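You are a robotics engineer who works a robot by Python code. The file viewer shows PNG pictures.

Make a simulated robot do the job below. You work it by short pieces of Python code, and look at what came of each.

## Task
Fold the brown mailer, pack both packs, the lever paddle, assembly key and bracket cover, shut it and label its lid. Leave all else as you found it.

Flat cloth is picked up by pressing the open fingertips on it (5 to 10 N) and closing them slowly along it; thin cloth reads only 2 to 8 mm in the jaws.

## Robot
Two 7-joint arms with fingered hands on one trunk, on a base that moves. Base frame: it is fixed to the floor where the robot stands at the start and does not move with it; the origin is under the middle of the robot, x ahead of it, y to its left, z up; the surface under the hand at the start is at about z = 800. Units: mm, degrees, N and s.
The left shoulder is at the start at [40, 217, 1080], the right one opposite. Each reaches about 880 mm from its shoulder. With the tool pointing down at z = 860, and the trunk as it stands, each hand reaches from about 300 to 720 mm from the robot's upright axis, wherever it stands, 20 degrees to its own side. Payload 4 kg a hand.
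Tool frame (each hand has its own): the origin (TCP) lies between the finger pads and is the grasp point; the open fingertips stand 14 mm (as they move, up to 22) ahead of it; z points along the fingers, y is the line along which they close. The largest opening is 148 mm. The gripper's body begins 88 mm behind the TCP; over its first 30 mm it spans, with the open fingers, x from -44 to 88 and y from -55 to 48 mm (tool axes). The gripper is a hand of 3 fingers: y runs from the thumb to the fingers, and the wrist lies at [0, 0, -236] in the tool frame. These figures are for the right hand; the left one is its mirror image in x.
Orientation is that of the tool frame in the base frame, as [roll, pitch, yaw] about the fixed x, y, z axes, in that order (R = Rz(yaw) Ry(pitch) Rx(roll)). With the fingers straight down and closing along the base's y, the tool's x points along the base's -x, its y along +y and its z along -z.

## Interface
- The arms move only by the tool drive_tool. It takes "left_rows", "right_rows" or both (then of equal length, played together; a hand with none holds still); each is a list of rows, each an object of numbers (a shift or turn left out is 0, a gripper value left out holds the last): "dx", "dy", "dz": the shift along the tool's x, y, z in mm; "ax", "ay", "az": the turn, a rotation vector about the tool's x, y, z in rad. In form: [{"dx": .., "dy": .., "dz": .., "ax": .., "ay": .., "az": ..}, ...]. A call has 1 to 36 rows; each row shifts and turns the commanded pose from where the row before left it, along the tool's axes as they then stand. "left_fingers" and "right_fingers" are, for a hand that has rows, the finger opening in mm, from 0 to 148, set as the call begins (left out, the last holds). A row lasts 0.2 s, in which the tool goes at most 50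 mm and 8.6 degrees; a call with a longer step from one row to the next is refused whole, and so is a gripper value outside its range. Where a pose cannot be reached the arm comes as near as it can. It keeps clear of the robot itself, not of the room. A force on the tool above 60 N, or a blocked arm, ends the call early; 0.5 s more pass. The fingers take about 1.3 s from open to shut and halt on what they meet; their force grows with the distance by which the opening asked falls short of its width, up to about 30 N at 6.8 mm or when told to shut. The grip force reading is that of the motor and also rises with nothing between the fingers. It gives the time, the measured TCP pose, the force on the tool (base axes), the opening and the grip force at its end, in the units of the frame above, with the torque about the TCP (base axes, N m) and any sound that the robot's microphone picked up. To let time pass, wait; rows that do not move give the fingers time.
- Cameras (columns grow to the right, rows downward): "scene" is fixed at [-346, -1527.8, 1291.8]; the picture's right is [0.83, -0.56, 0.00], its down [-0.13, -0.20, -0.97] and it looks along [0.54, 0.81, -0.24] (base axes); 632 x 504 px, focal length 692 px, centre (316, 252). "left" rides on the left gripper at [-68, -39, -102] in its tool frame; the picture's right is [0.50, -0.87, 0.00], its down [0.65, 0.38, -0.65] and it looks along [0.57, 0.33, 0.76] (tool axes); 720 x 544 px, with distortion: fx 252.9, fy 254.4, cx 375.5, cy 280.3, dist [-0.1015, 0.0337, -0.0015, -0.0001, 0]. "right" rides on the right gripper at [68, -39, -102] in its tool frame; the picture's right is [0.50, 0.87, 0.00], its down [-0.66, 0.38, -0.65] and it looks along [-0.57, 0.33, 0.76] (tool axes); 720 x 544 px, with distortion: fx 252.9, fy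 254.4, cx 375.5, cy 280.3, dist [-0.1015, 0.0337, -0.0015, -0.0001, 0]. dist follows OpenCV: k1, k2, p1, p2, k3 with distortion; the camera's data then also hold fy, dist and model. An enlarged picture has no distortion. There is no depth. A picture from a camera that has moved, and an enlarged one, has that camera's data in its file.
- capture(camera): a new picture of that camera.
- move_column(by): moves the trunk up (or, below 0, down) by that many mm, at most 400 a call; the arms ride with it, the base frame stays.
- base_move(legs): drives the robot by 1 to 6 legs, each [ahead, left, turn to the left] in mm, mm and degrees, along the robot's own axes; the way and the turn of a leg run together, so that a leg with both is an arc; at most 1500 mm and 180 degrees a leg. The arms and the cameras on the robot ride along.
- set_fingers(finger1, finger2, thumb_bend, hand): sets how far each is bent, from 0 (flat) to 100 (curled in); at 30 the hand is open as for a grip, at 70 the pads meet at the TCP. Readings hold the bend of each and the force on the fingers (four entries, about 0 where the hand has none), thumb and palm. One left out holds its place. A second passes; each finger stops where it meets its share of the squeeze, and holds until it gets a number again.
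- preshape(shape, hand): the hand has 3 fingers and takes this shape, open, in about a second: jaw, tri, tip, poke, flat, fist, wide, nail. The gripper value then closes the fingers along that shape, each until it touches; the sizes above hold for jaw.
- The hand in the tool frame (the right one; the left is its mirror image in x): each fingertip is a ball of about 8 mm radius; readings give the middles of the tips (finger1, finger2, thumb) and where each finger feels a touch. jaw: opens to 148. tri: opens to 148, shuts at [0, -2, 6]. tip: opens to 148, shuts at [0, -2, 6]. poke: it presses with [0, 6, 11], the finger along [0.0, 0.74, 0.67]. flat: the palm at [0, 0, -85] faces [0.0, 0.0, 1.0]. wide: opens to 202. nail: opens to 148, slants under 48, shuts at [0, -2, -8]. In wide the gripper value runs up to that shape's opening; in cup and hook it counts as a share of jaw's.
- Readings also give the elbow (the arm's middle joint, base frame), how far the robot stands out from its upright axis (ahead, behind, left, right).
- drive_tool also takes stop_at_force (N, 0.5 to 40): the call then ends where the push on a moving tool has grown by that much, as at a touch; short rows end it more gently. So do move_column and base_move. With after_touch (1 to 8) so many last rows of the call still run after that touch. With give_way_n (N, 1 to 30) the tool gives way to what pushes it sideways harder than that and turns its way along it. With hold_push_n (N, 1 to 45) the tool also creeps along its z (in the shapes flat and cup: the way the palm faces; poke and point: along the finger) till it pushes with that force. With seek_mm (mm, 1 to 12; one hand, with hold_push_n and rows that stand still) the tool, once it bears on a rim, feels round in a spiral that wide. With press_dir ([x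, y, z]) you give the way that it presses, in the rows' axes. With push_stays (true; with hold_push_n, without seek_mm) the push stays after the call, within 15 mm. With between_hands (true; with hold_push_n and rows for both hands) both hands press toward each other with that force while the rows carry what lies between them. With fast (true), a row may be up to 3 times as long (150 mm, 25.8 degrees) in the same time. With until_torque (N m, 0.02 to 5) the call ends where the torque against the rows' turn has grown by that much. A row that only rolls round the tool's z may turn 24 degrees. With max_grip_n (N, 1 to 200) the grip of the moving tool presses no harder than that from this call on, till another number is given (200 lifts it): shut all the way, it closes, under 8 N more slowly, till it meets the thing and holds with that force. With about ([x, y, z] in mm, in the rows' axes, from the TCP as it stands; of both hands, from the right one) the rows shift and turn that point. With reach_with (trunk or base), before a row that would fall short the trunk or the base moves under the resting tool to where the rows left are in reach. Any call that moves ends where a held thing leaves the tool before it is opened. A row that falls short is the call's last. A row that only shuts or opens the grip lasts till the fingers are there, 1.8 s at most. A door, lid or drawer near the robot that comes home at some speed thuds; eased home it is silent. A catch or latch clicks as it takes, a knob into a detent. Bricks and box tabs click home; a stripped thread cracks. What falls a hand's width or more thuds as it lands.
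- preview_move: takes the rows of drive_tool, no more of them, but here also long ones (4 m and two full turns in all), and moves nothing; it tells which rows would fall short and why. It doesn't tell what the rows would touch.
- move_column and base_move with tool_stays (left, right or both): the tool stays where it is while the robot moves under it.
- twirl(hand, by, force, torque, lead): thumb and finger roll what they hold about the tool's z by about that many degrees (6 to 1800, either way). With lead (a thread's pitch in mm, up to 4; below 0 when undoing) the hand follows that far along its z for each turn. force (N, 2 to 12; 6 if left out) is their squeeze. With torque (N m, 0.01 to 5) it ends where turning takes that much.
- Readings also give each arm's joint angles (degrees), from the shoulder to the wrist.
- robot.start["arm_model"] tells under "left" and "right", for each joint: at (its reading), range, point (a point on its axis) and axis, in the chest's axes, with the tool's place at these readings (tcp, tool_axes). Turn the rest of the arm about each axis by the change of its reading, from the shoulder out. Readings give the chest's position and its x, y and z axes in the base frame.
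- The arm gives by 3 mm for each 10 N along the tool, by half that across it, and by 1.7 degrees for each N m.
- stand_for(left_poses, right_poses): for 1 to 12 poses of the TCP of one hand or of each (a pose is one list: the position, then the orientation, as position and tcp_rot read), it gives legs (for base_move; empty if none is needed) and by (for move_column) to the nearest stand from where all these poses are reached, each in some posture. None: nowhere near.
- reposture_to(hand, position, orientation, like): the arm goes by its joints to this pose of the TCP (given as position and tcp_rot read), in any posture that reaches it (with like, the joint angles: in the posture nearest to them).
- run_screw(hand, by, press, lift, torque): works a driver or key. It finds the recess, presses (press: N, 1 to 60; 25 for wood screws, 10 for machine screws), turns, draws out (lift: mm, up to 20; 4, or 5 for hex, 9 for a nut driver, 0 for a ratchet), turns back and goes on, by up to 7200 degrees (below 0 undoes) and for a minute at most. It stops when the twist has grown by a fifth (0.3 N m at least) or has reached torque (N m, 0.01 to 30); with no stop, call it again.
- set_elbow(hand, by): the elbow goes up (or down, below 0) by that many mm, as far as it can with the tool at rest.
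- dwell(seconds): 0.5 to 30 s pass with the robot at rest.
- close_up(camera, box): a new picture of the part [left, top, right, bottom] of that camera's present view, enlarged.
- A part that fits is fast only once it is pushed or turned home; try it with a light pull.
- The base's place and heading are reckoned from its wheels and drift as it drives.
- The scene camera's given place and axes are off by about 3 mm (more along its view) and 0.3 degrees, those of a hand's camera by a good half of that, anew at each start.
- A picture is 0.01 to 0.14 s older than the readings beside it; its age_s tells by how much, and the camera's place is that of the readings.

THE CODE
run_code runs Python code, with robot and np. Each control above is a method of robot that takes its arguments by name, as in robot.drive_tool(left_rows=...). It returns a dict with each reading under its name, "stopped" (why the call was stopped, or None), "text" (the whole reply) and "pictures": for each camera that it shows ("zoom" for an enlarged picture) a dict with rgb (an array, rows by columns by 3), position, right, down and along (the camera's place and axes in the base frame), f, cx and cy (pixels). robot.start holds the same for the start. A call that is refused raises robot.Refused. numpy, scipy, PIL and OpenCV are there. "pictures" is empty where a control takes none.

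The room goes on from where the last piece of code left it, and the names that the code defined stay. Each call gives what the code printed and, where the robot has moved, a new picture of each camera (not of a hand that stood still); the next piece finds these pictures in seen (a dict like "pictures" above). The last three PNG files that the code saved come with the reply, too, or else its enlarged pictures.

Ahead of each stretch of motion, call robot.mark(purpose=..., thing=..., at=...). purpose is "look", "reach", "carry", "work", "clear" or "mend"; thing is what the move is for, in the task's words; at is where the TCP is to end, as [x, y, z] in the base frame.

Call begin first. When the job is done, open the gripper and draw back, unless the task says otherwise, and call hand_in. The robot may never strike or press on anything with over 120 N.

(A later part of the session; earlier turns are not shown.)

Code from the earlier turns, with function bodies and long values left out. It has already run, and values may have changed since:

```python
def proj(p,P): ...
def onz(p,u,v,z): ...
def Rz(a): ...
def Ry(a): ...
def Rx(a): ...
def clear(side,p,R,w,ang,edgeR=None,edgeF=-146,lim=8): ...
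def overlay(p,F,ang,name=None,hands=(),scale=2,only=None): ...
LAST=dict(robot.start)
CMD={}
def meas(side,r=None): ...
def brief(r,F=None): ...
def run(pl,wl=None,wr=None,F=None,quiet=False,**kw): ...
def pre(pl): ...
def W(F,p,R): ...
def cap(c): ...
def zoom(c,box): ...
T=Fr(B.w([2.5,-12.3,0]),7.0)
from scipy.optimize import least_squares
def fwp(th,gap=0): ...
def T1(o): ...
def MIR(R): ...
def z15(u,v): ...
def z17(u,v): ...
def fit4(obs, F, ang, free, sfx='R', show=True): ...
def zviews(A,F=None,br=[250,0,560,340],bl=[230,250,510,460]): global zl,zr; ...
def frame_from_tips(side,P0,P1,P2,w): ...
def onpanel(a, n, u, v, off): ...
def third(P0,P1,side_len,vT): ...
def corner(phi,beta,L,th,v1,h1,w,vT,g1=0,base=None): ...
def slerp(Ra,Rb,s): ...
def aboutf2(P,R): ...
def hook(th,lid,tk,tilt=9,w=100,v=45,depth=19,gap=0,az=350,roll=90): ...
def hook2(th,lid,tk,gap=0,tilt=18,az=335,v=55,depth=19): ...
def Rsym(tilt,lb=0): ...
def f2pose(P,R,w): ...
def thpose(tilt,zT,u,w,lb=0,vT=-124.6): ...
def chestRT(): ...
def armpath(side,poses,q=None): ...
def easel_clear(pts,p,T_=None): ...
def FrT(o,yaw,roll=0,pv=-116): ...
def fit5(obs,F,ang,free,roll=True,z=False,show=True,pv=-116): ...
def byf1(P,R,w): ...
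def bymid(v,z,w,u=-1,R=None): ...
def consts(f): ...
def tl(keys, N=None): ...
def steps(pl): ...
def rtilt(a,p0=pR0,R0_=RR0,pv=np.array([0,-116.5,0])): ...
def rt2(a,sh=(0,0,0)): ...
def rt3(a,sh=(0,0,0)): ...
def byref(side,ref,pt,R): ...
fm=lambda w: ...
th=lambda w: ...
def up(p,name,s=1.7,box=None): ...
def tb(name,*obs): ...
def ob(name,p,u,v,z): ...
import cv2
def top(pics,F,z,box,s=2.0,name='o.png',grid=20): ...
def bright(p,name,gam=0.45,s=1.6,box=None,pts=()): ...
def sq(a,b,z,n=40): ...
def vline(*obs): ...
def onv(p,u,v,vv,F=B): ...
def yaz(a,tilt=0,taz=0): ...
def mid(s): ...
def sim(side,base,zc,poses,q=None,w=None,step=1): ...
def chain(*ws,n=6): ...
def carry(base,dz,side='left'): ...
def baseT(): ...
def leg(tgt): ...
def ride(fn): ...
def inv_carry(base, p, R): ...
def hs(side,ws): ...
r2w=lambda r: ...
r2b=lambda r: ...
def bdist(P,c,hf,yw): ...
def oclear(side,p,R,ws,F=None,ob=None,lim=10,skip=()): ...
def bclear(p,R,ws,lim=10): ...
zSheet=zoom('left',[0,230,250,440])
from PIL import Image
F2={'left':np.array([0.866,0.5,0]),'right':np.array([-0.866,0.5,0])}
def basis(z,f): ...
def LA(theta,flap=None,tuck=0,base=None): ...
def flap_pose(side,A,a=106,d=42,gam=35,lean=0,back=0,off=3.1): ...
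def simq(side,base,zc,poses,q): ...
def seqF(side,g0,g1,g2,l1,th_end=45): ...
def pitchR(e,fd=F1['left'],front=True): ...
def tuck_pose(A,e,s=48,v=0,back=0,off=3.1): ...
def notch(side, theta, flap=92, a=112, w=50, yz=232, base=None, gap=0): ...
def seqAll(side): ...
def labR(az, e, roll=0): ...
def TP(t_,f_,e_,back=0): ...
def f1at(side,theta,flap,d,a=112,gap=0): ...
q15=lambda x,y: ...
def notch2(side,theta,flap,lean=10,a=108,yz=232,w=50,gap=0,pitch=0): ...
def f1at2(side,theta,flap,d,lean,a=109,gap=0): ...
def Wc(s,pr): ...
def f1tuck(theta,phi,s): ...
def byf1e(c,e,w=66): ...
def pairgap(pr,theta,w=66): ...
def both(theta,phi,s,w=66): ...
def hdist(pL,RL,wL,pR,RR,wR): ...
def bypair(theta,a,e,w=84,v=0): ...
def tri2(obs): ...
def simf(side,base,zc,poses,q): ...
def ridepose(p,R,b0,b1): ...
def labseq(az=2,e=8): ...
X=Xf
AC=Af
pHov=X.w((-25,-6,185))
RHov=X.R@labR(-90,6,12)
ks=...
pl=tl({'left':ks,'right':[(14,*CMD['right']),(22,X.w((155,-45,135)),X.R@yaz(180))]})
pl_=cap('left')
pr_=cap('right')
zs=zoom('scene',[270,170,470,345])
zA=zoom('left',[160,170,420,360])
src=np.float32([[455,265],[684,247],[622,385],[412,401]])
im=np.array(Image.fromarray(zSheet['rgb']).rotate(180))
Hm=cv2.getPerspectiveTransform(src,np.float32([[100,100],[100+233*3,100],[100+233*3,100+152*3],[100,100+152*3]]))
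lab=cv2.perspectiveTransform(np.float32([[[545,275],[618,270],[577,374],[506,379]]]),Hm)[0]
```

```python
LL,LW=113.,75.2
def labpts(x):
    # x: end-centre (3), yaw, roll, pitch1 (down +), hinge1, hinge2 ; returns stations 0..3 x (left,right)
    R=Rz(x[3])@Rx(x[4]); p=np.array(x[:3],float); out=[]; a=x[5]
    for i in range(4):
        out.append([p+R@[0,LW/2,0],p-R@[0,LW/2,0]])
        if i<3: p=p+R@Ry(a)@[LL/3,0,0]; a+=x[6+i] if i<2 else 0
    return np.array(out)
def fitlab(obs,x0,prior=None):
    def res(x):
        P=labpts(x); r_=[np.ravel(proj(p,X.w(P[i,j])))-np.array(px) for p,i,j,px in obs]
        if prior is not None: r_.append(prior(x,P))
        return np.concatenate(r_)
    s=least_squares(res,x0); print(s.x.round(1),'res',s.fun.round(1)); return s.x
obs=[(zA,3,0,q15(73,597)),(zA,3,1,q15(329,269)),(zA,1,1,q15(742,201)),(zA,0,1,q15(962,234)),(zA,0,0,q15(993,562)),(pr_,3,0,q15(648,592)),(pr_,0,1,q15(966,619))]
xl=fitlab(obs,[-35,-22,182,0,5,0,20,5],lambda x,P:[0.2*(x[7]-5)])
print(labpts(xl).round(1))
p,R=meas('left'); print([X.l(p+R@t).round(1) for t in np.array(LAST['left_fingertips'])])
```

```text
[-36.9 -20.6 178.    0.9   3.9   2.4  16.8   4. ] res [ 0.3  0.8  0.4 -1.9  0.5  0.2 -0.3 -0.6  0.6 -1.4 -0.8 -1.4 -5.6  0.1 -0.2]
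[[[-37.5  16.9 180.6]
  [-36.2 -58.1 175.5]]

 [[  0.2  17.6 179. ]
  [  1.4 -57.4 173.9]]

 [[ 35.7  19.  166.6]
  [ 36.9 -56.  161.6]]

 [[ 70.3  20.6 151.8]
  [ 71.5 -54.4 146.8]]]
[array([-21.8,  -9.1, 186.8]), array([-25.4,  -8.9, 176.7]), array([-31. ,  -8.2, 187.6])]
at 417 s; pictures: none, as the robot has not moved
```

```python
ERR={'left':np.array([-0.9,1.1,-2.4]),'right':np.array([0.7,-0.7,-2.4])}
RAp=labR(-90.9,5,25); pAp=np.array([-31.5,-8.3,123.5])
RT=yaz(240); wT=60; tT=RT@((wT+16)/2*F2['right']+[0,0,6]); print(tT.round(1))
def tack(u,v,z): return np.array([u,v,z])-tT,RT
pl=tl({'left':[(7,*Wc('left',(pAp,RAp)))],'right':[(6,*Wc('right',(tack(92,-30,122)[0],yaz(222)))),(10,*Wc('right',tack(50,-27,104)))]}); steps(pl); pre(pl)
print(clear('left',pAp,RAp,6,AC,lim=20), clear('left',pAp+[7,0,0],RAp,24,AC,lim=20))
print(hdist(pAp,RAp,6,*tack(50,-27,104),wT),hdist(pAp+[7,0,0],RAp,6,*tack(46,-27,80),wT),hdist(pAp+[7,0,0],RAp,24,*tack(46,-27,80),wT))
q=sim('left',baseT(),1081,pl['left'][-1:]); q=sim('right',baseT(),1081,pl['right'][-1:])
```

```text
[-38.  -0.  -6.]
left 10 max mm 12.7 max deg 2.8
right 10 max mm 15.3 max deg 9.4
10 rows; preview: every row is in reach
left fingertips at the last pose, as now bent (base frame): [[524.0, -389.0, 927.0], [518.0, -390.0, 918.0], [514.0, -390.0, 930.0]]
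right fingertips at the last pose, as now bent (base frame): [[660.0, -422.0, 905.0], [601.0, -396.0, 905.0], [653.0, -357.0, 905.0]]
{'lid': (8.0, 'f2p'), 'tuck': (18.2, 'f2p'), 'feL': (18.8, 'body'), 'outL': (15.5, 'body'), 'spL': (13.9, 'body'), 'inL': (13.9, 'body'), 'dustL': (17.5, 'body')} {'lid': (2.4, 'f2p'), 'tuck': (18.5, 'f2p'), 'outL': (15.5, 'body'), 'spL': (13.9, 'body'), 'inL': (13.9, 'body'), 'dustL': (17.4, 'body')}
(34, 'f1m', 'f2p') (19, 'f1d', 'f2p') (13, 'f1d', 'f2p')
[-31.  -6. 126.] err 0 [  65.   21.  -75.   87.  -48.   59. -133.] elbow [-252.  391.  142.] easel 136 rack 392
  min easel 136 min rack 392 max err 0
[ 87. -24. 112.] err 0 [ 107.   33. -106.   90. -107.  101.  -16.] elbow [ -15. -283.  369.] easel 418 rack 814
  min easel 418 min rack 814 max err 0
at 417 s; pictures: scene
```

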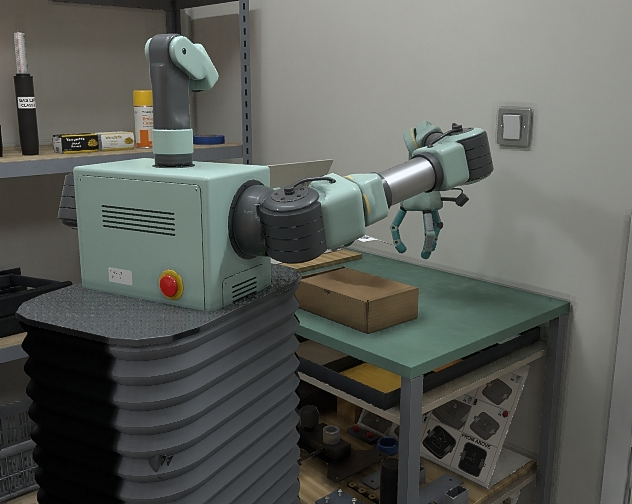

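```python
pl=tl({'left':[(7,*Wc('left',(pAp+[0,0,10],RAp)))],'right':[(7,*Wc('right',(tack(90,-30,122)[0],yaz(224)))),(11,*Wc('right',tack(52,-27,112)))]}); steps(pl)
r=run(pl,F=X)
pl_=cap('left'); pr_=cap('right')
zA=zoom('left',[160,170,420,360]); zB=zoom('right',[270,220,490,420])
overlay(zA,X,AC,'o1.png',scale=1.5,only=['lid']); overlay(zB,X,AC,'o2.png',scale=1.5,only=['lid'])
zs=zoom('scene',[290,215,440,335]); Image.fromarray(zs['rgb']).resize((948,756),Image.LANCZOS).save('o3.png')
```

```text
left 11 max mm 10.5 max deg 2.8
right 11 max mm 13.2 max deg 8.4
t 419.4 stopped: None
  left pos [ 518.5 -385.8  934.7] box [-30.59  -8.57 134.7 ] err [-0.08  0.82 -1.2 ] 0.1 F [-0.1, -0.2, -0.2] T [-0.02, -0.01, -0.05] w 5.6 g 21.4 ff [0.0, 16.7, 0.1, 0.0, 0.0, 0.0]
  right pos [ 640.6 -390.7  918.3] box [ 90.16 -27.35 118.3 ] err [ 0.98 -0.94 -2.1 ] 0.2 F [0.3, 0.0, 0.2] T [0.01, -0.03, -0.02] w 58.8 g 0.0 ff [0.0, 0.0, 0.0, 0.0, 0.0, 0.1]
  | left_touch: [-, [-0.2, 1.1, 5.2], -]
  | left joints allow a turn about the tool's z of: [50.0, -360.0]
  | right joints allow a turn about the tool's z of: [220.0, -150.0]
at 419 s; pictures: scene, right, left, o1.png, o2.png, o3.png
```

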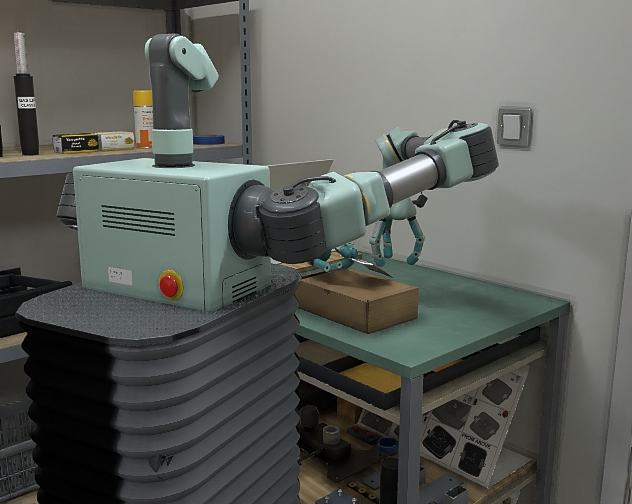

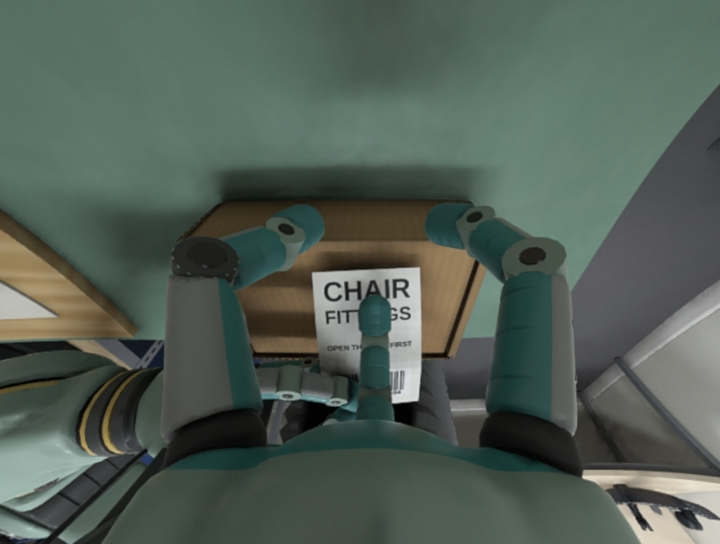

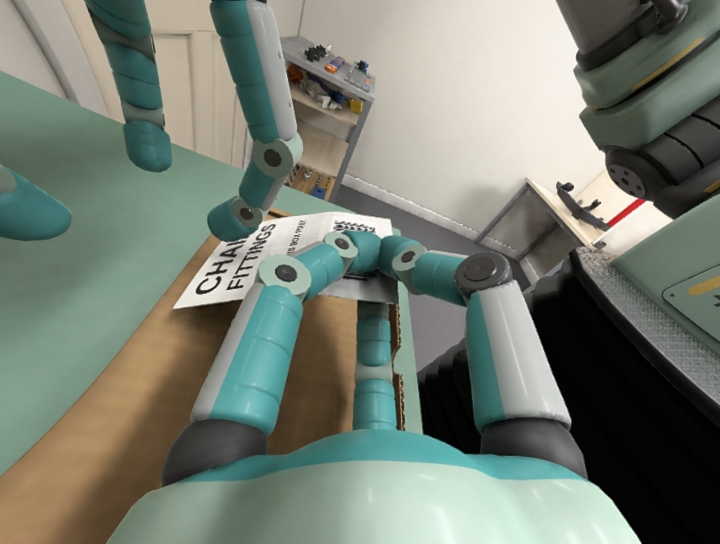

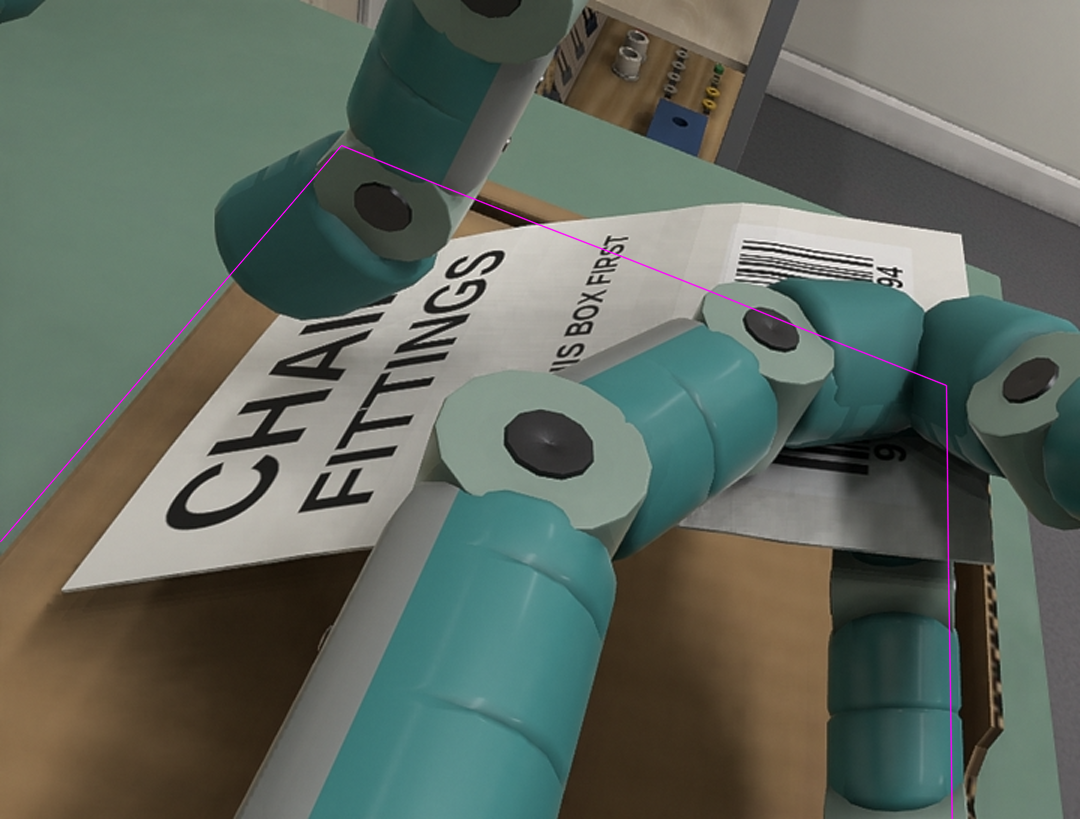

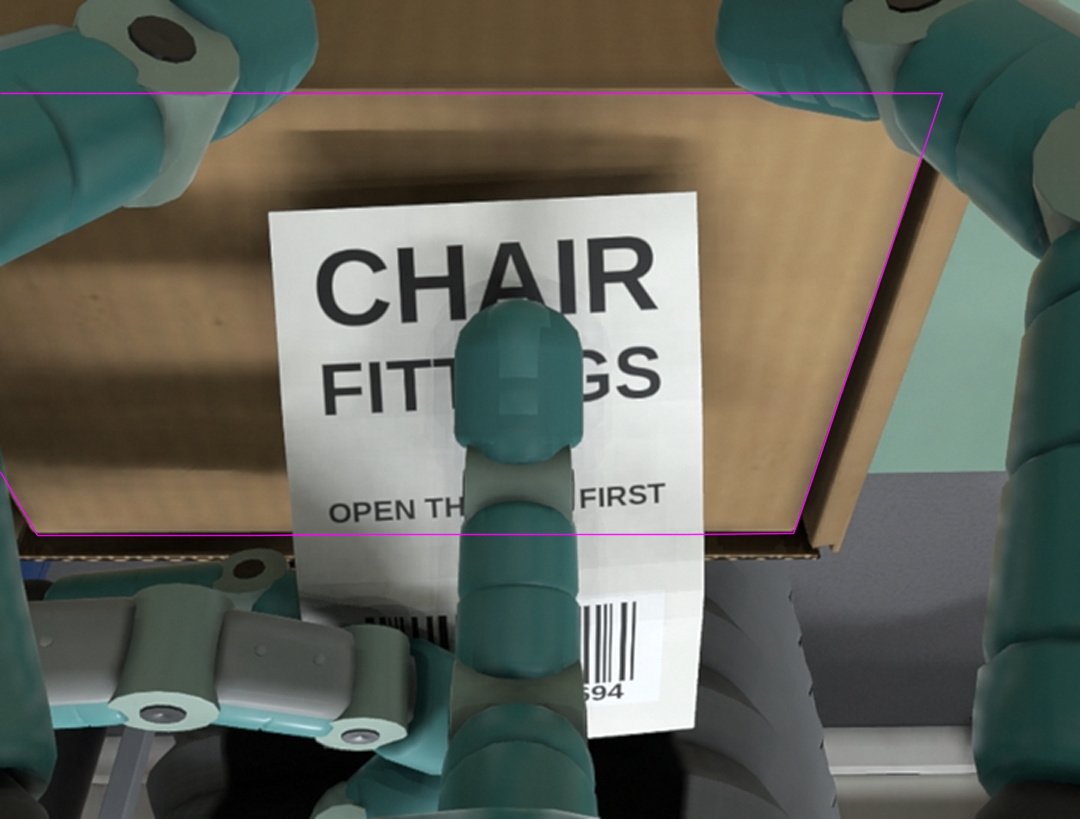

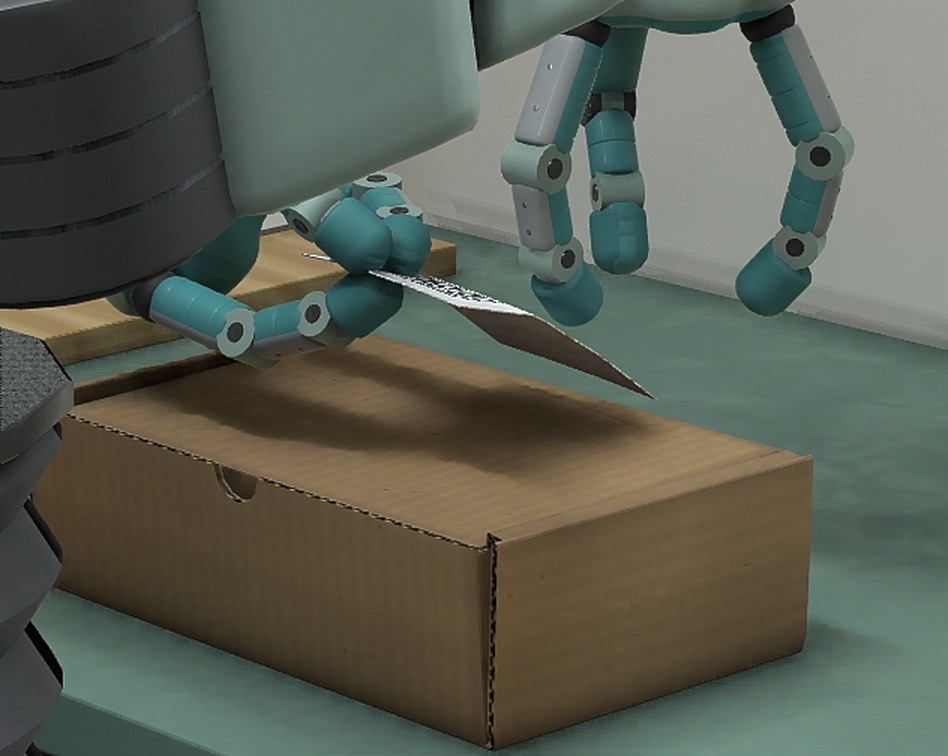

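```python
obsR=[(zB,3,0,q15(269,212)),(zB,3,1,q15(696,192)),(zB,0,1,q15(694,727))]
obsL=[(zA,3,0,q15(62,591)),(zA,1,1,q15(742,202)),(zA,0,1,q15(962,235)),(zA,0,0,q15(993,564))]
x0=[-41,-22,133,0,3,15,16,4]
xl=fitlab(obsR,x0,lambda x,P:[0.5*(x[7]-4),0.5*(x[6]-15.5),0.5*(x[5]-15.4),0.3*(x[4]-3)]); print(labpts(xl)[[0,3]].round(1))
xl2=fitlab(obsL,x0,lambda x,P:[0.5*(x[7]-4),0.3*(x[4]-3),0.5*(x[5]-15.4)]); print(labpts(xl2)[[0,3]].round(1))
print([X.l(onz(zB,*q15(*px),800+z_)).round(1) for px,z_ in (((940,90),70.8),((400,89),70.8),((795,532),67.4),((38,533),67.4))])
```

```text
[-41.2 -26.5 133.7   1.1   2.9  14.9  15.2   3.9] res [ 0.   0.1 -0.  -0.1 -0.   0.  -0.1 -0.1 -0.2 -0. ]
[[[-41.9  11.  135.6]
  [-40.4 -64.1 131.9]]

 [[ 58.2  15.5  85.9]
  [ 59.7 -59.6  82.2]]]
[-42.4 -23.8 132.1   0.5   2.7  15.3  15.7   4. ] res [-0.1  0.1  0.4  0.  -0.3 -0.1 -0.  -0.   0.  -0.1 -0.1]
[[[-42.8  13.7 133.8]
  [-42.1 -61.4 130.3]]

 [[ 56.7  17.   82.9]
  [ 57.3 -58.1  79.4]]]
[array([  73.6, -102.7,   70.8]), array([73.8, -7.3, 70.8]), array([ -69.2, -103.7,   67.4]), array([-68.9, 102.2,  67.4])]
at 419 s; pictures: none, as the robot has not moved
```

```python
ERR={'left':np.array([-0.1,0.8,-1.2]),'right':np.array([1.0,-0.9,-2.1])}
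RA1=labR(-91.9,5,26); RA2=labR(-91.9,4.5,55)
k1=(np.array([-30.3,-5.4,121.7]),RA1); k2=(np.array([-21.8,-5.4,116.0]),RA2)
print(clear('left',*k1,6,AC,lim=15),clear('left',*k2,6,AC,lim=15),clear('left',*k2,26,AC,lim=15),hdist(*k2,6,*tack(47,-25,80),wT),hdist(*k2,26,*tack(47,-25,80),wT))
pl=tl({'left':[(3,*Wc('left',k1)),(8,*Wc('left',k2))],'right':[(3,*Wc('right',tack(47,-25,95))),(8,*Wc('right',tack(46,-25,81.5))),(11,*Wc('right',tack(46,-25,76.5)))]}); steps(pl); pre(pl)
q=sim('left',baseT(),1081,pl['left'][7:8])
```

```text
{'lid': (6.5, 'f2p'), 'outL': (13.3, 'body'), 'spL': (12.2, 'body'), 'inL': (12.2, 'body'), 'dustL': (14.9, 'body')} {'lid': (7.3, 'body'), 'feL': (12.1, 'body'), 'outL': (6.7, 'body'), 'spL': (5.6, 'body'), 'inL': (5.6, 'body'), 'dustL': (8.5, 'body')} {'lid': (7.3, 'body'), 'tuck': (13.4, 'f2p'), 'feL': (12.1, 'body'), 'outL': (6.7, 'body'), 'spL': (5.6, 'body'), 'inL': (5.6, 'body'), 'dustL': (8.5, 'body')} (24, 'f1d', 'f2p') (20, 'f1d', 'f2p')
left 11 max mm 6.0 max deg 8.4
right 11 max mm 8.0 max deg 0.0
11 rows; preview: every row is in reach
left fingertips at the last pose, as now bent (base frame): [[533.0, -385.0, 915.0], [524.0, -386.0, 911.0], [526.0, -385.0, 923.0]]
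right fingertips at the last pose, as now bent (base frame): [[655.0, -420.0, 878.0], [597.0, -394.0, 877.0], [648.0, -356.0, 877.0]]
[-22.  -3. 117.] err 0 [  68.   20.  -80.   82.  -42.   62. -110.] elbow [-244.  387.  153.] easel 129 rack 396
  min easel 129 min rack 396 max err 0
at 419 s; pictures: scene
```

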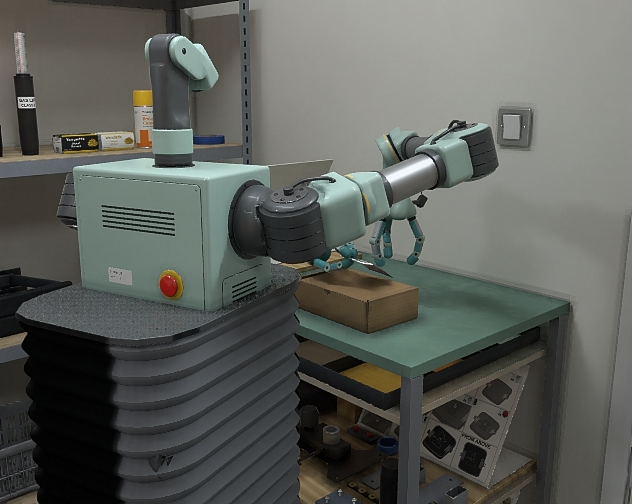

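```python
robot.mark(purpose='work',thing='label',at=[float(x) for x in X.w(tack(46,-25,79)[0])])
r=run(pl,F=X,stop_at_force=5)
pl_=cap('left'); pr_=cap('right')
zB=zoom('right',[250,220,520,440])
overlay(zB,X,AC,'o2.png',scale=1.5,only=['lid'])
zs=zoom('scene',[290,215,440,335]); Image.fromarray(zs['rgb']).resize((948,756),Image.LANCZOS).save('o3.png')
```

```text
t 422.2 stopped: None
  left pos [ 526.8 -380.   915.8] box [-21.68  -3.76 115.8 ] err [-0.26  2.43 -1.4 ] 0.2 F [0.6, 0.6, -1.2] T [-0.01, 0.03, 0.03] w 5.6 g 21.1 ff [0.1, 16.9, 0.1, 0.0, 0.1, 0.0]
  right pos [ 632.5 -389.2  885.8] box [ 82.28 -24.94  85.8 ] err [-0.61 -0.91  1.2 ] 0.2 F [0.5, -0.7, 4.5] T [0.02, 0.12, 0.01] w 59.1 g 0.1 ff [0.1, 3.5, 0.0, 0.0, 0.0, 0.0]
  | left_touch: [-, [-0.4, 1.5, 4.6], -]
  | right_touch: [-, [-33.9, 14.9, 14.9], -]
  | left joints allow a turn about the tool's z of: [70.0, -340.0]
  | right joints allow a turn about the tool's z of: [210.0, -160.0]
at 422 s; pictures: scene, right, left, o2.png, o3.png
```

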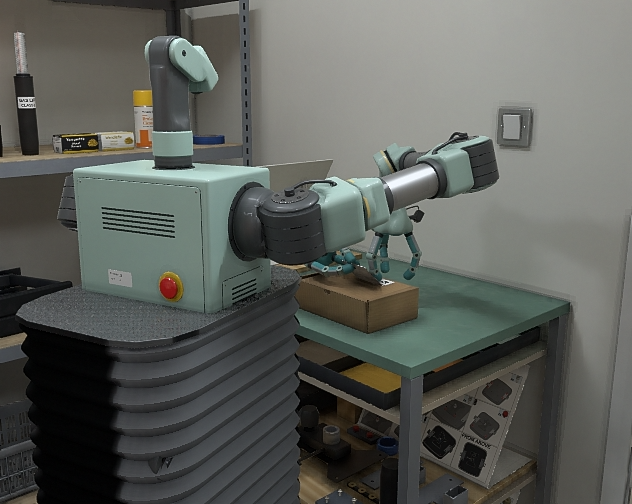

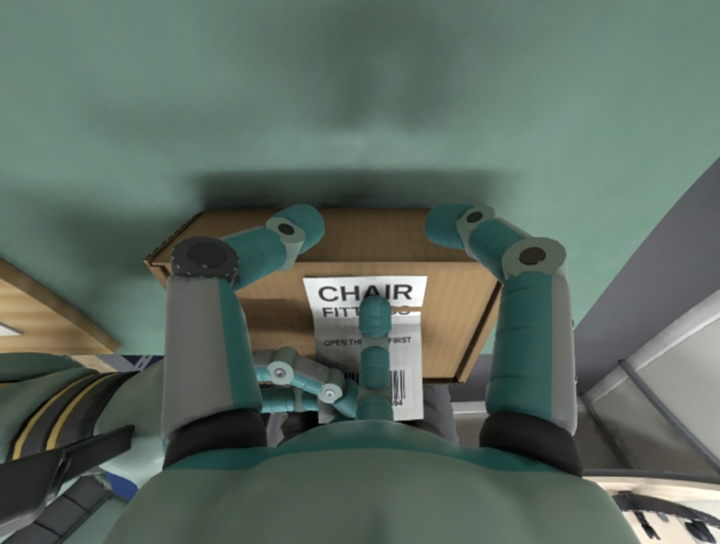

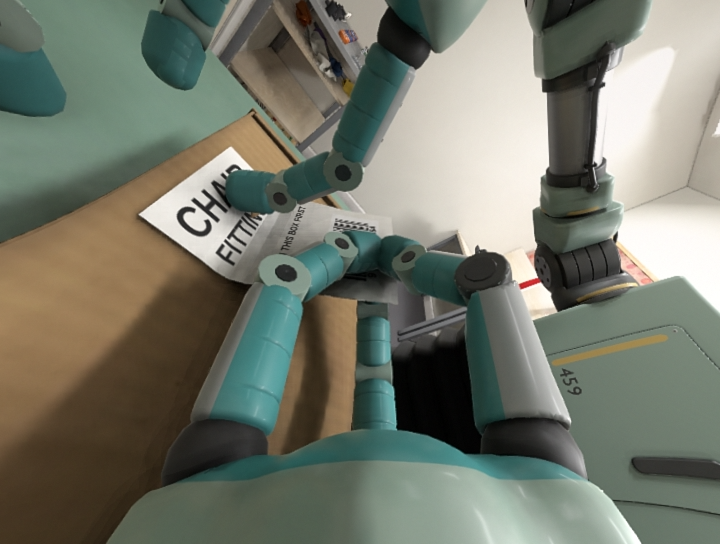

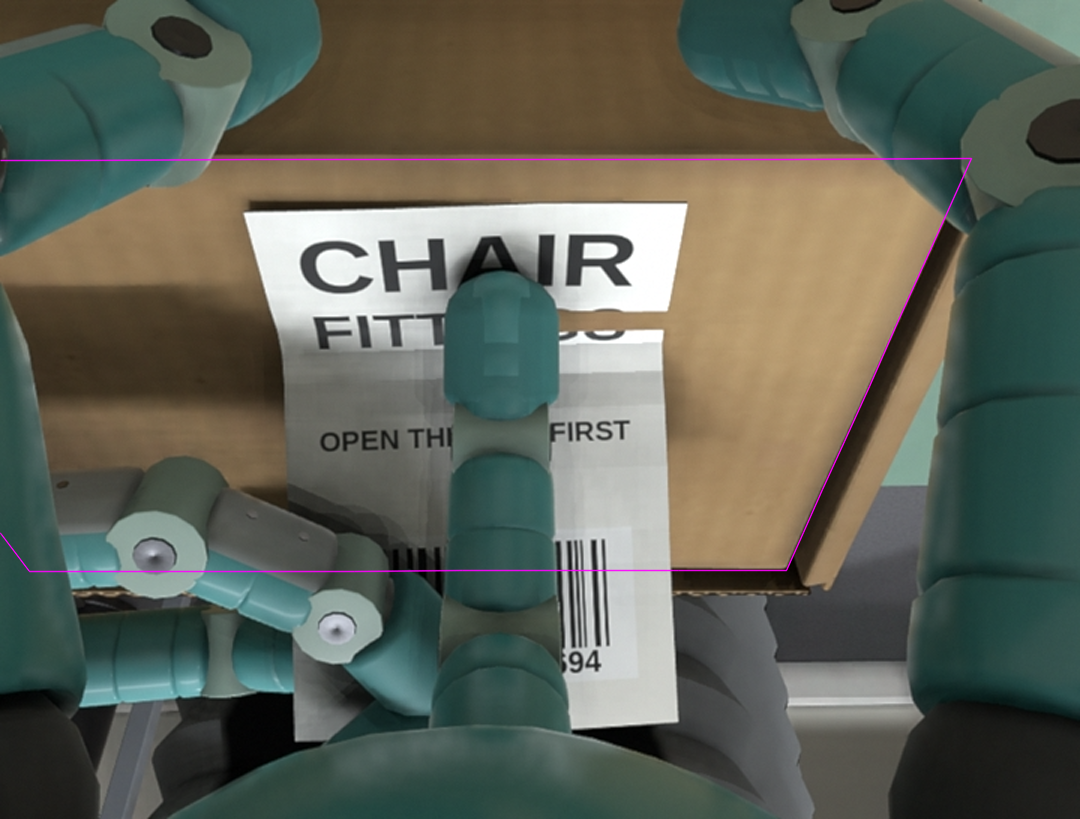

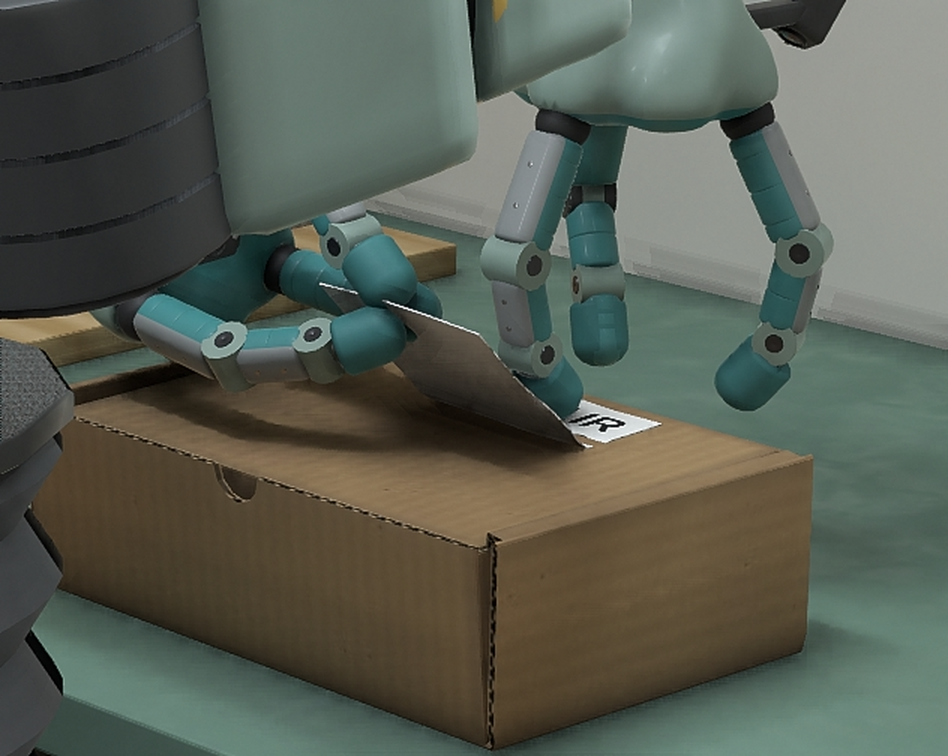

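```python
print('far right',X.l(onz(zB,*q15(687,202),870.8)).round(1),'far left',[X.l(onz(zB,*q15(244,212),800+z_)).round(1) for z_ in (70.8,73,75)],'lid back',X.l(onz(zB,*q15(600,155),870.8)).round(1),'lid right',X.l(onz(zB,*q15(880,350),869.5)).round(1))
c0=X.l(CMD['left'][0]); Rn=X.R.T@CMD['left'][1]
ks=[(2,c0+[-2,0,1],Rn),(5,c0+[-30,14,4],Rn),(8,c0+[-62,45,22],labR(-88,12,45)),(13,np.array([-90,150,215.]),labR(-75,30,25))]
plRel=tl({'left':[(t_,*W(X,p,R)) for t_,p,R in ks]}); steps(plRel); pre(plRel)
for p,R in plRel['left'][:9]: print(X.l(p).round(0),clear('left',X.l(p),X.R.T@R,28,AC,lim=9),hdist(X.l(p),X.R.T@R,28,*tack(46,-25,80),wT))
q=sim('left',baseT(),1081,plRel['left'],step=3)
```

```text
far right [ 63.9 -57.6  70.8] far left [array([61.8, 18.7, 70.8]), array([63.6, 17.9, 73. ]), array([65.3, 17.1, 75. ])] lid back [ 73.9 -42.   70.8] lid right [  23.7 -102.2   69.5]
left 13 max mm 36.1 max deg 6.9
13 rows; preview: every row is in reach
left fingertips at the last pose, as now bent (base frame): [[448.0, -237.0, 1014.0], [441.0, -236.0, 1006.0], [439.0, -241.0, 1018.0]]
[-22.  -6. 118.] {'lid': (8.9, 'body'), 'outL': (8.4, 'body'), 'spL': (7.0, 'body'), 'inL': (7.0, 'body')} (18, 'f1d', 'f2p')
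[-24.  -6. 118.] {'spL': (7.7, 'body'), 'inL': (7.7, 'body')} (19, 'f1d', 'f2p')
[-29.  -4. 119.] {'spL': (8.7, 'body'), 'inL': (8.7, 'body')} (24, 'f1d', 'f2p')
[-40.   1. 120.] {'spL': (8.5, 'body'), 'inL': (8.5, 'body')} (34, 'f1d', 'f2p')
[-52.   8. 121.] {} (46, 'f1d', 'f2p')
[-63.  16. 125.] {} (59, 'f1d', 'f2p')
[-76.  26. 131.] {} (73, 'f1d', 'f2p')
[-84.  39. 139.] {} (87, 'f1d', 'f2p')
[-87.  59. 152.] {} (103, 'f1d', 'f2p')
[-22.  -3. 118.] err 0 [  68.   20.  -81.   82.  -41.   61. -111.] elbow [-243.  389.  156.] easel 127 rack 394
[-40.   5. 120.] err 0 [  68.   23.  -81.   87.  -41.   59. -109.] elbow [-256.  404.  156.] easel 128 rack 379
[-75.  30. 131.] err 0 [  70.   32.  -82.  100.  -43.   52. -105.] elbow [-286.  445.  177.] easel 121 rack 338
[-88.  91. 172.] err 0 [ 83.  43. -86. 110. -52.  49. -99.] elbow [-326.  492.  253.] easel 77 rack 291
[-89. 154. 215.] err 0 [ 95.  50. -88. 112. -58.  55. -98.] elbow [-366.  514.  307.] easel 70 rack 269
[-89. 154. 215.] err 0 [ 95.  50. -88. 112. -58.  55. -98.] elbow [-366.  514.  307.] easel 70 rack 269
  min easel 68 min rack 269 max err 0
at 422 s; pictures: scene
```

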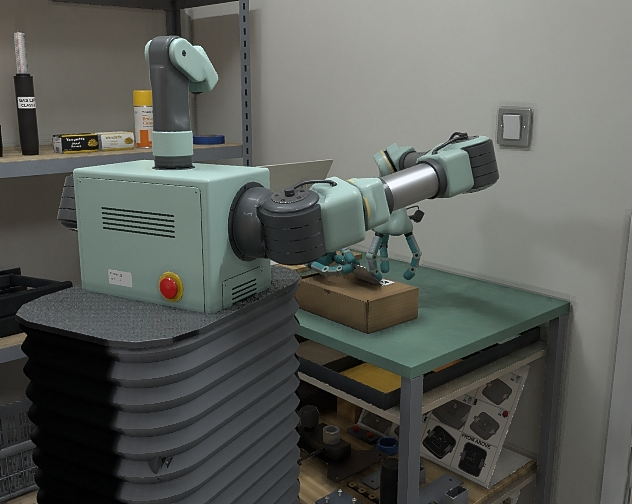

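```python
robot.mark(purpose='clear',thing='label',at=[float(x) for x in X.w((-90,150,215))])
r=run(plRel,wl=30,F=X)
pl_=cap('left'); pr_=cap('right')
zB=zoom('right',[250,220,520,440])
overlay(zB,X,AC,'o2.png',scale=1.5,only=['lid'])
zs=zoom('scene',[290,215,440,335]); Image.fromarray(zs['rgb']).resize((948,756),Image.LANCZOS).save('o3.png')
```

```text
t 426.2 stopped: None
  left pos [ 441.5 -232.  1016.6] box [-89.57 152.99 216.6 ] err [0.09 3.02 1.6 ] 0.3 F [-0.1, 0.3, 0.2] T [0.0, -0.01, -0.01] w 30.4 g 0.0 ff [0.1, 0.0, 0.1, 0.0, 0.0, 0.0]
  right pos [ 633.  -389.4  885.4] box [ 82.76 -25.19  85.4 ] err [-0.11 -1.11  0.8 ] 0.3 F [-0.4, -0.9, 4.2] T [-0.04, 0.22, 0.0] w 59.2 g 0.1 ff [0.1, 3.8, 0.1, 0.0, 0.1, 0.1]
  | right_touch: [-, [-33.3, 16.6, 14.2], -]
  | left joints allow a turn about the tool's z of: [80.0, -320.0]
at 426 s; pictures: scene, left, o2.png, o3.png
```

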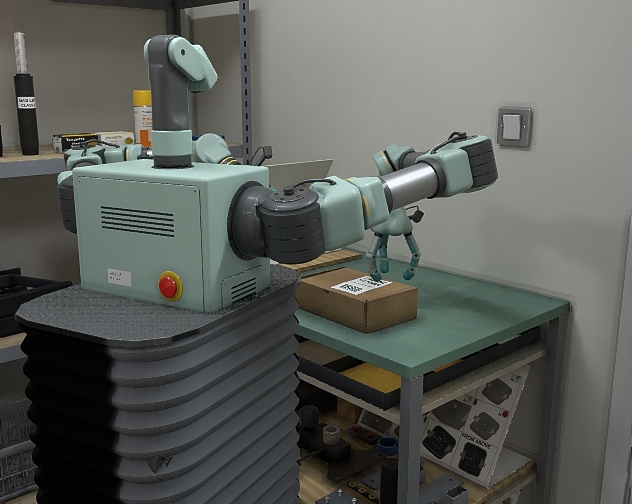

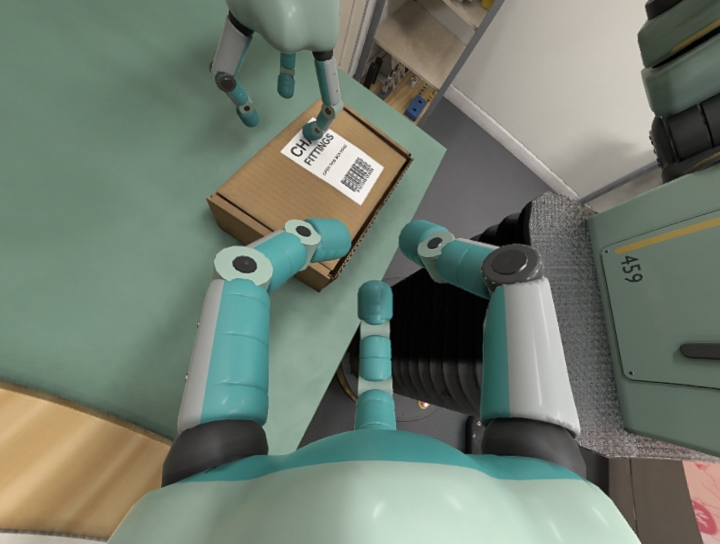

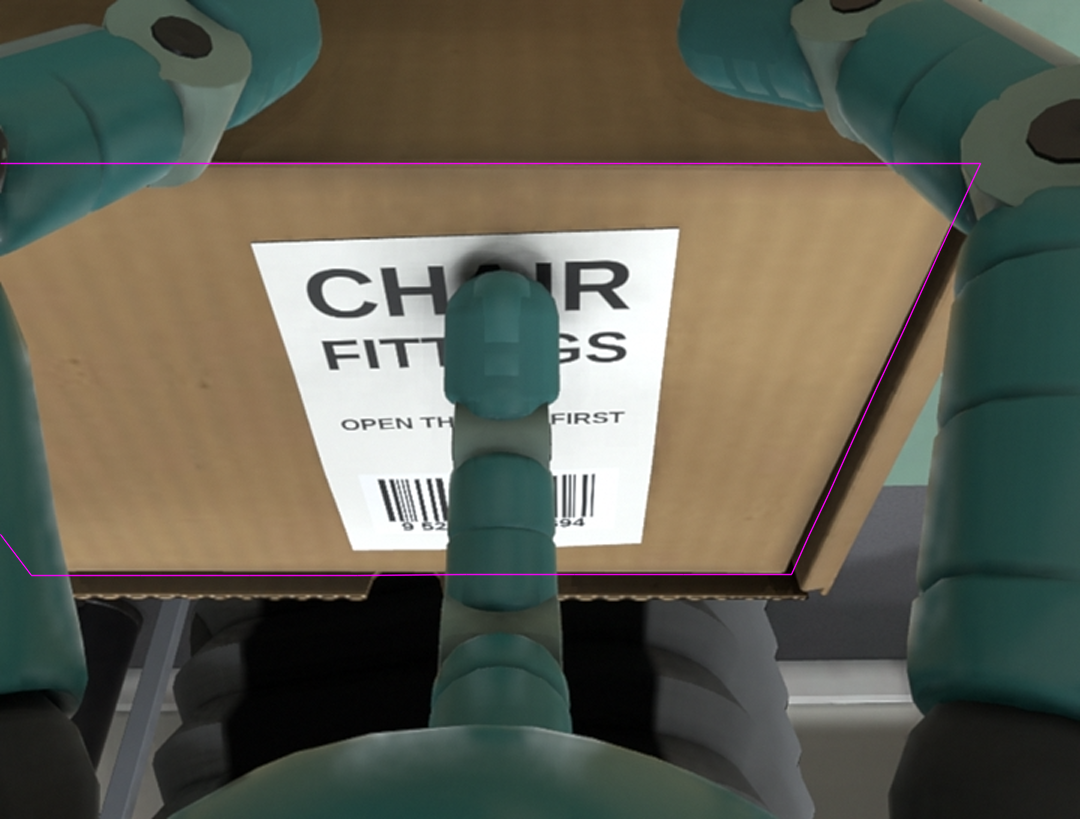

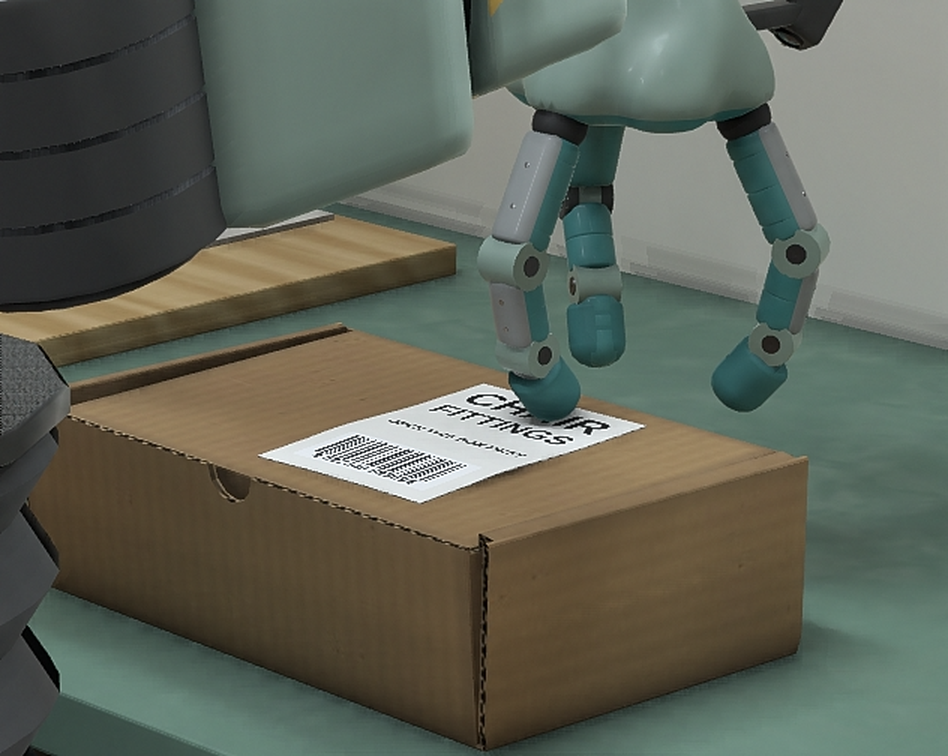

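```python
def onlid(P_,px):
    z_=70.
    for _ in range(4):
        p=X.l(onz(P_,*px,800+z_)); z_=70.8-(72-p[0])*np.tan(np.radians(1.3))
    return p
cs=np.array([onlid(zB,q15(*px)) for px in ((251,243),(679,229),(641,543),(354,550))]); print(cs.round(1),cs.mean(0).round(1))
print('lid back',onlid(zB,q15(600,165)).round(1),'front',onlid(zB,q15(650,571)).round(1),onlid(zB,q15(200,573)).round(1),'right',onlid(zB,q15(865,400)).round(1))
zs=zoom('scene',[325,268,400,300]); Image.fromarray(zs['rgb']).resize((948,756),Image.LANCZOS).save('o3.png')
```

```text
[[ 55.1  19.8  70.4]
 [ 58.4 -55.7  70.5]
 [-52.  -60.7  68. ]
 [-55.4  13.7  67.9]] [  1.5 -20.7  69.2]
lid back [ 72.7 -40.8  70.8] front [-67.2 -64.7  67.6] [-67.8  56.5  67.6] right [   8.8 -101.9   69.4]
at 426 s; pictures: o3.png
```

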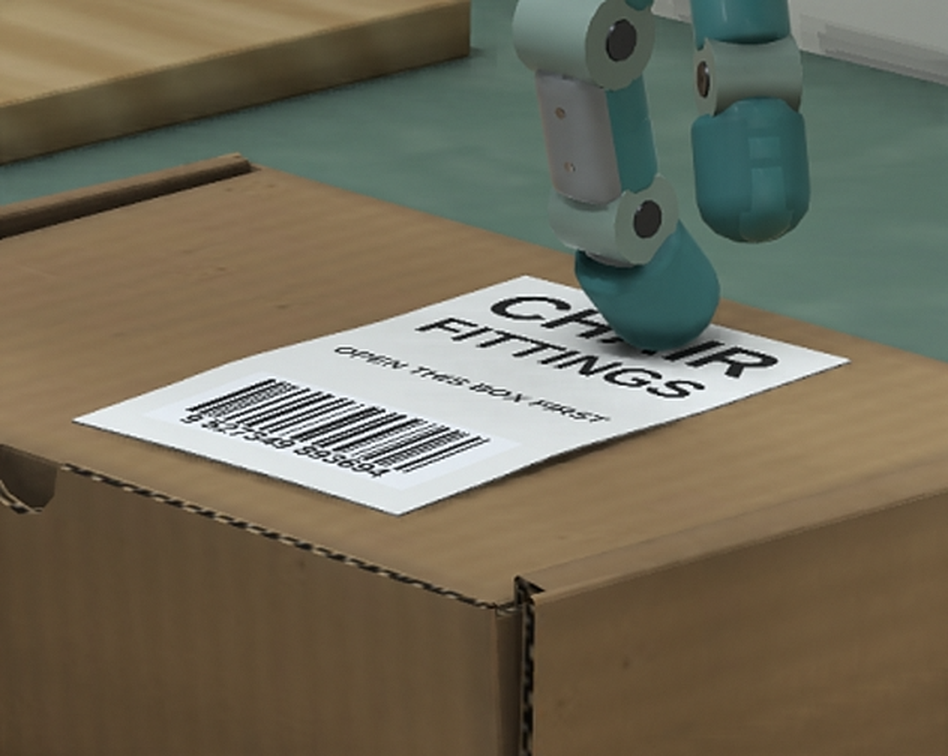

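```python
RD=X.R@Ry(-1.3)@yaz(240)
def dab(u,v,first=False):
    zl=70.8-(72-u)*np.tan(np.radians(1.3)); zc=zl+16.2   # commanded TCP height at first touch
    c0=X.l(CMD['right'][0]); ks=[(1.5,X.w(c0+[0,0,9]),CMD['right'][1]),(4,X.w((u,v,zc+5)),RD),(6,X.w((u,v,zc-3.6)),RD),(9,X.w((u,v,zc-3.7)),RD)]
    if first: ks=[(1.5,X.w(c0+[0,0,8]),CMD['right'][1]),(5,X.w((u,v,zc+5)),RD),(7,X.w((u,v,zc-3.6)),RD),(10,X.w((u,v,zc-3.7)),RD)]
    pl=tl({'right':ks}); robot.mark(purpose='work',thing='label',at=[float(x) for x in X.w((u,v,zc-3))])
    r=run(pl,wr=26 if first else None,F=X,quiet=True)
    print(u,r['stopped'],X.l(meas('right')[0]).round(1),[l for l in r['text'].split('\n') if 'heard' in l or 'sound' in l]); brief(r) if False else None
    print({k:LAST[k] for k in LAST if k.startswith('right') and ('force' in k or 'touch' in k)})
    return r
print((Ry(-1.3)@[-1,0,0]).round(3))
r=dab(42,-18.5,True)
zs=zoom('scene',[325,268,400,300]); Image.fromarray(zs['rgb']).resize((948,756),Image.LANCZOS).save('o3.png')
```

```text
[-1.    0.   -0.02]
42 None [ 43.3 -17.3  84.8] []
{'right_ft_force': [0.1, -0.5, 6.8], 'right_grasp_force': 0.0, 'right_finger forces': [2.6, 1.5, 0.1, 0.0, 3.0, 0.0], 'right_mean force': [0.54, -0.86, 7.41], 'right_touch': [[17.4, 8.5, 15.5], [-17.1, 11.2, 14.6], [0.3, -22.0, 14.5]]}
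at 429 s; pictures: scene, right, o3.png
```

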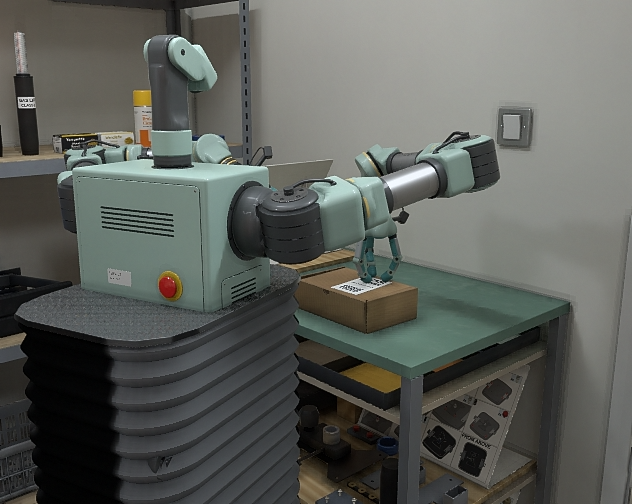

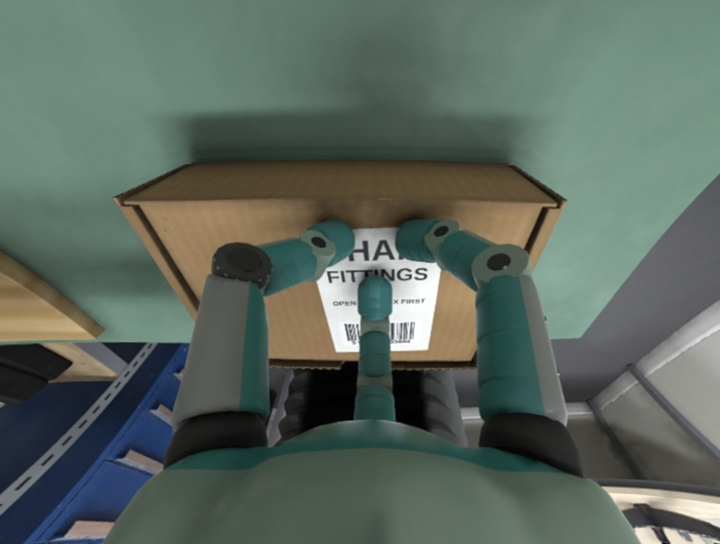

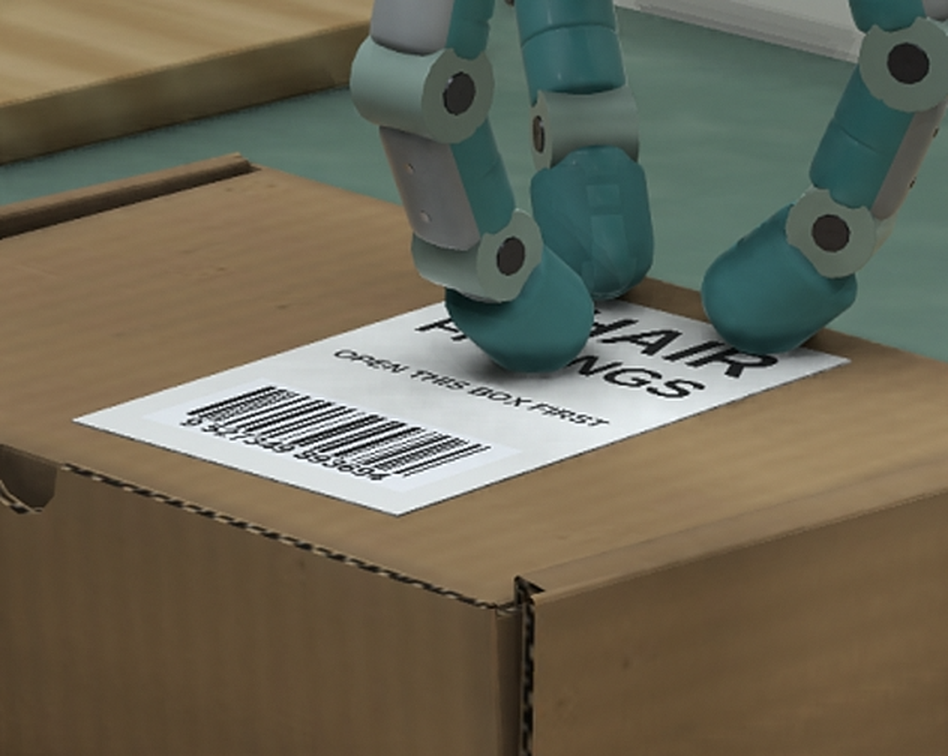

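```python
def dab2(u,v,more=0):
    zl=70.8-(72-u)*np.tan(np.radians(1.3)); zc=zl+16.2
    c0=X.l(CMD['right'][0]); ks=[]; t0=0
    if more: ks=[(1,X.w(c0-[0,0,more]),RD),(3,X.w(c0-[0,0,more+0.05]),RD)]; t0=3
    ks+=[(t0+1.5,X.w(c0+[0,0,10]),RD),(t0+4,X.w((u,v,zc+4)),RD),(t0+6,X.w((u,v,zc-5.8)),RD),(t0+9,X.w((u,v,zc-5.9)),RD)]
    pl=tl({'right':ks}); robot.mark(purpose='work',thing='label',at=[float(x) for x in X.w((u,v,zc-3))])
    r=run(pl,F=X,quiet=True)
    print(u,r['stopped'],X.l(meas('right')[0]).round(1),[l for l in r['text'].split('\n') if 'heard' in l or 'sound' in l],{k:LAST[k] for k in LAST if k.startswith('right') and ('mean force' in k or 'finger forces' in k)})
    return r
r=dab2(4.5,-20.5,more=2)
if r['stopped'] is None: r=dab2(-31.5,-22.5)
zs=zoom('scene',[290,235,440,335]); Image.fromarray(zs['rgb']).resize((948,756),Image.LANCZOS).save('o3.png')
```

```text
4.5 None [  5.2 -21.4  83.8] [] {'right_finger forces': [8.1, 0.4, 0.0, 0.1, 3.2, 0.0], 'right_mean force': [1.24, -2.45, 12.47]}
-31.5 None [-29.9 -22.4  82.5] [] {'right_finger forces': [6.2, 0.7, 0.0, 0.1, 3.3, 0.0], 'right_mean force': [-0.23, -0.71, 10.37]}
at 434 s; pictures: scene, right, o3.png
```

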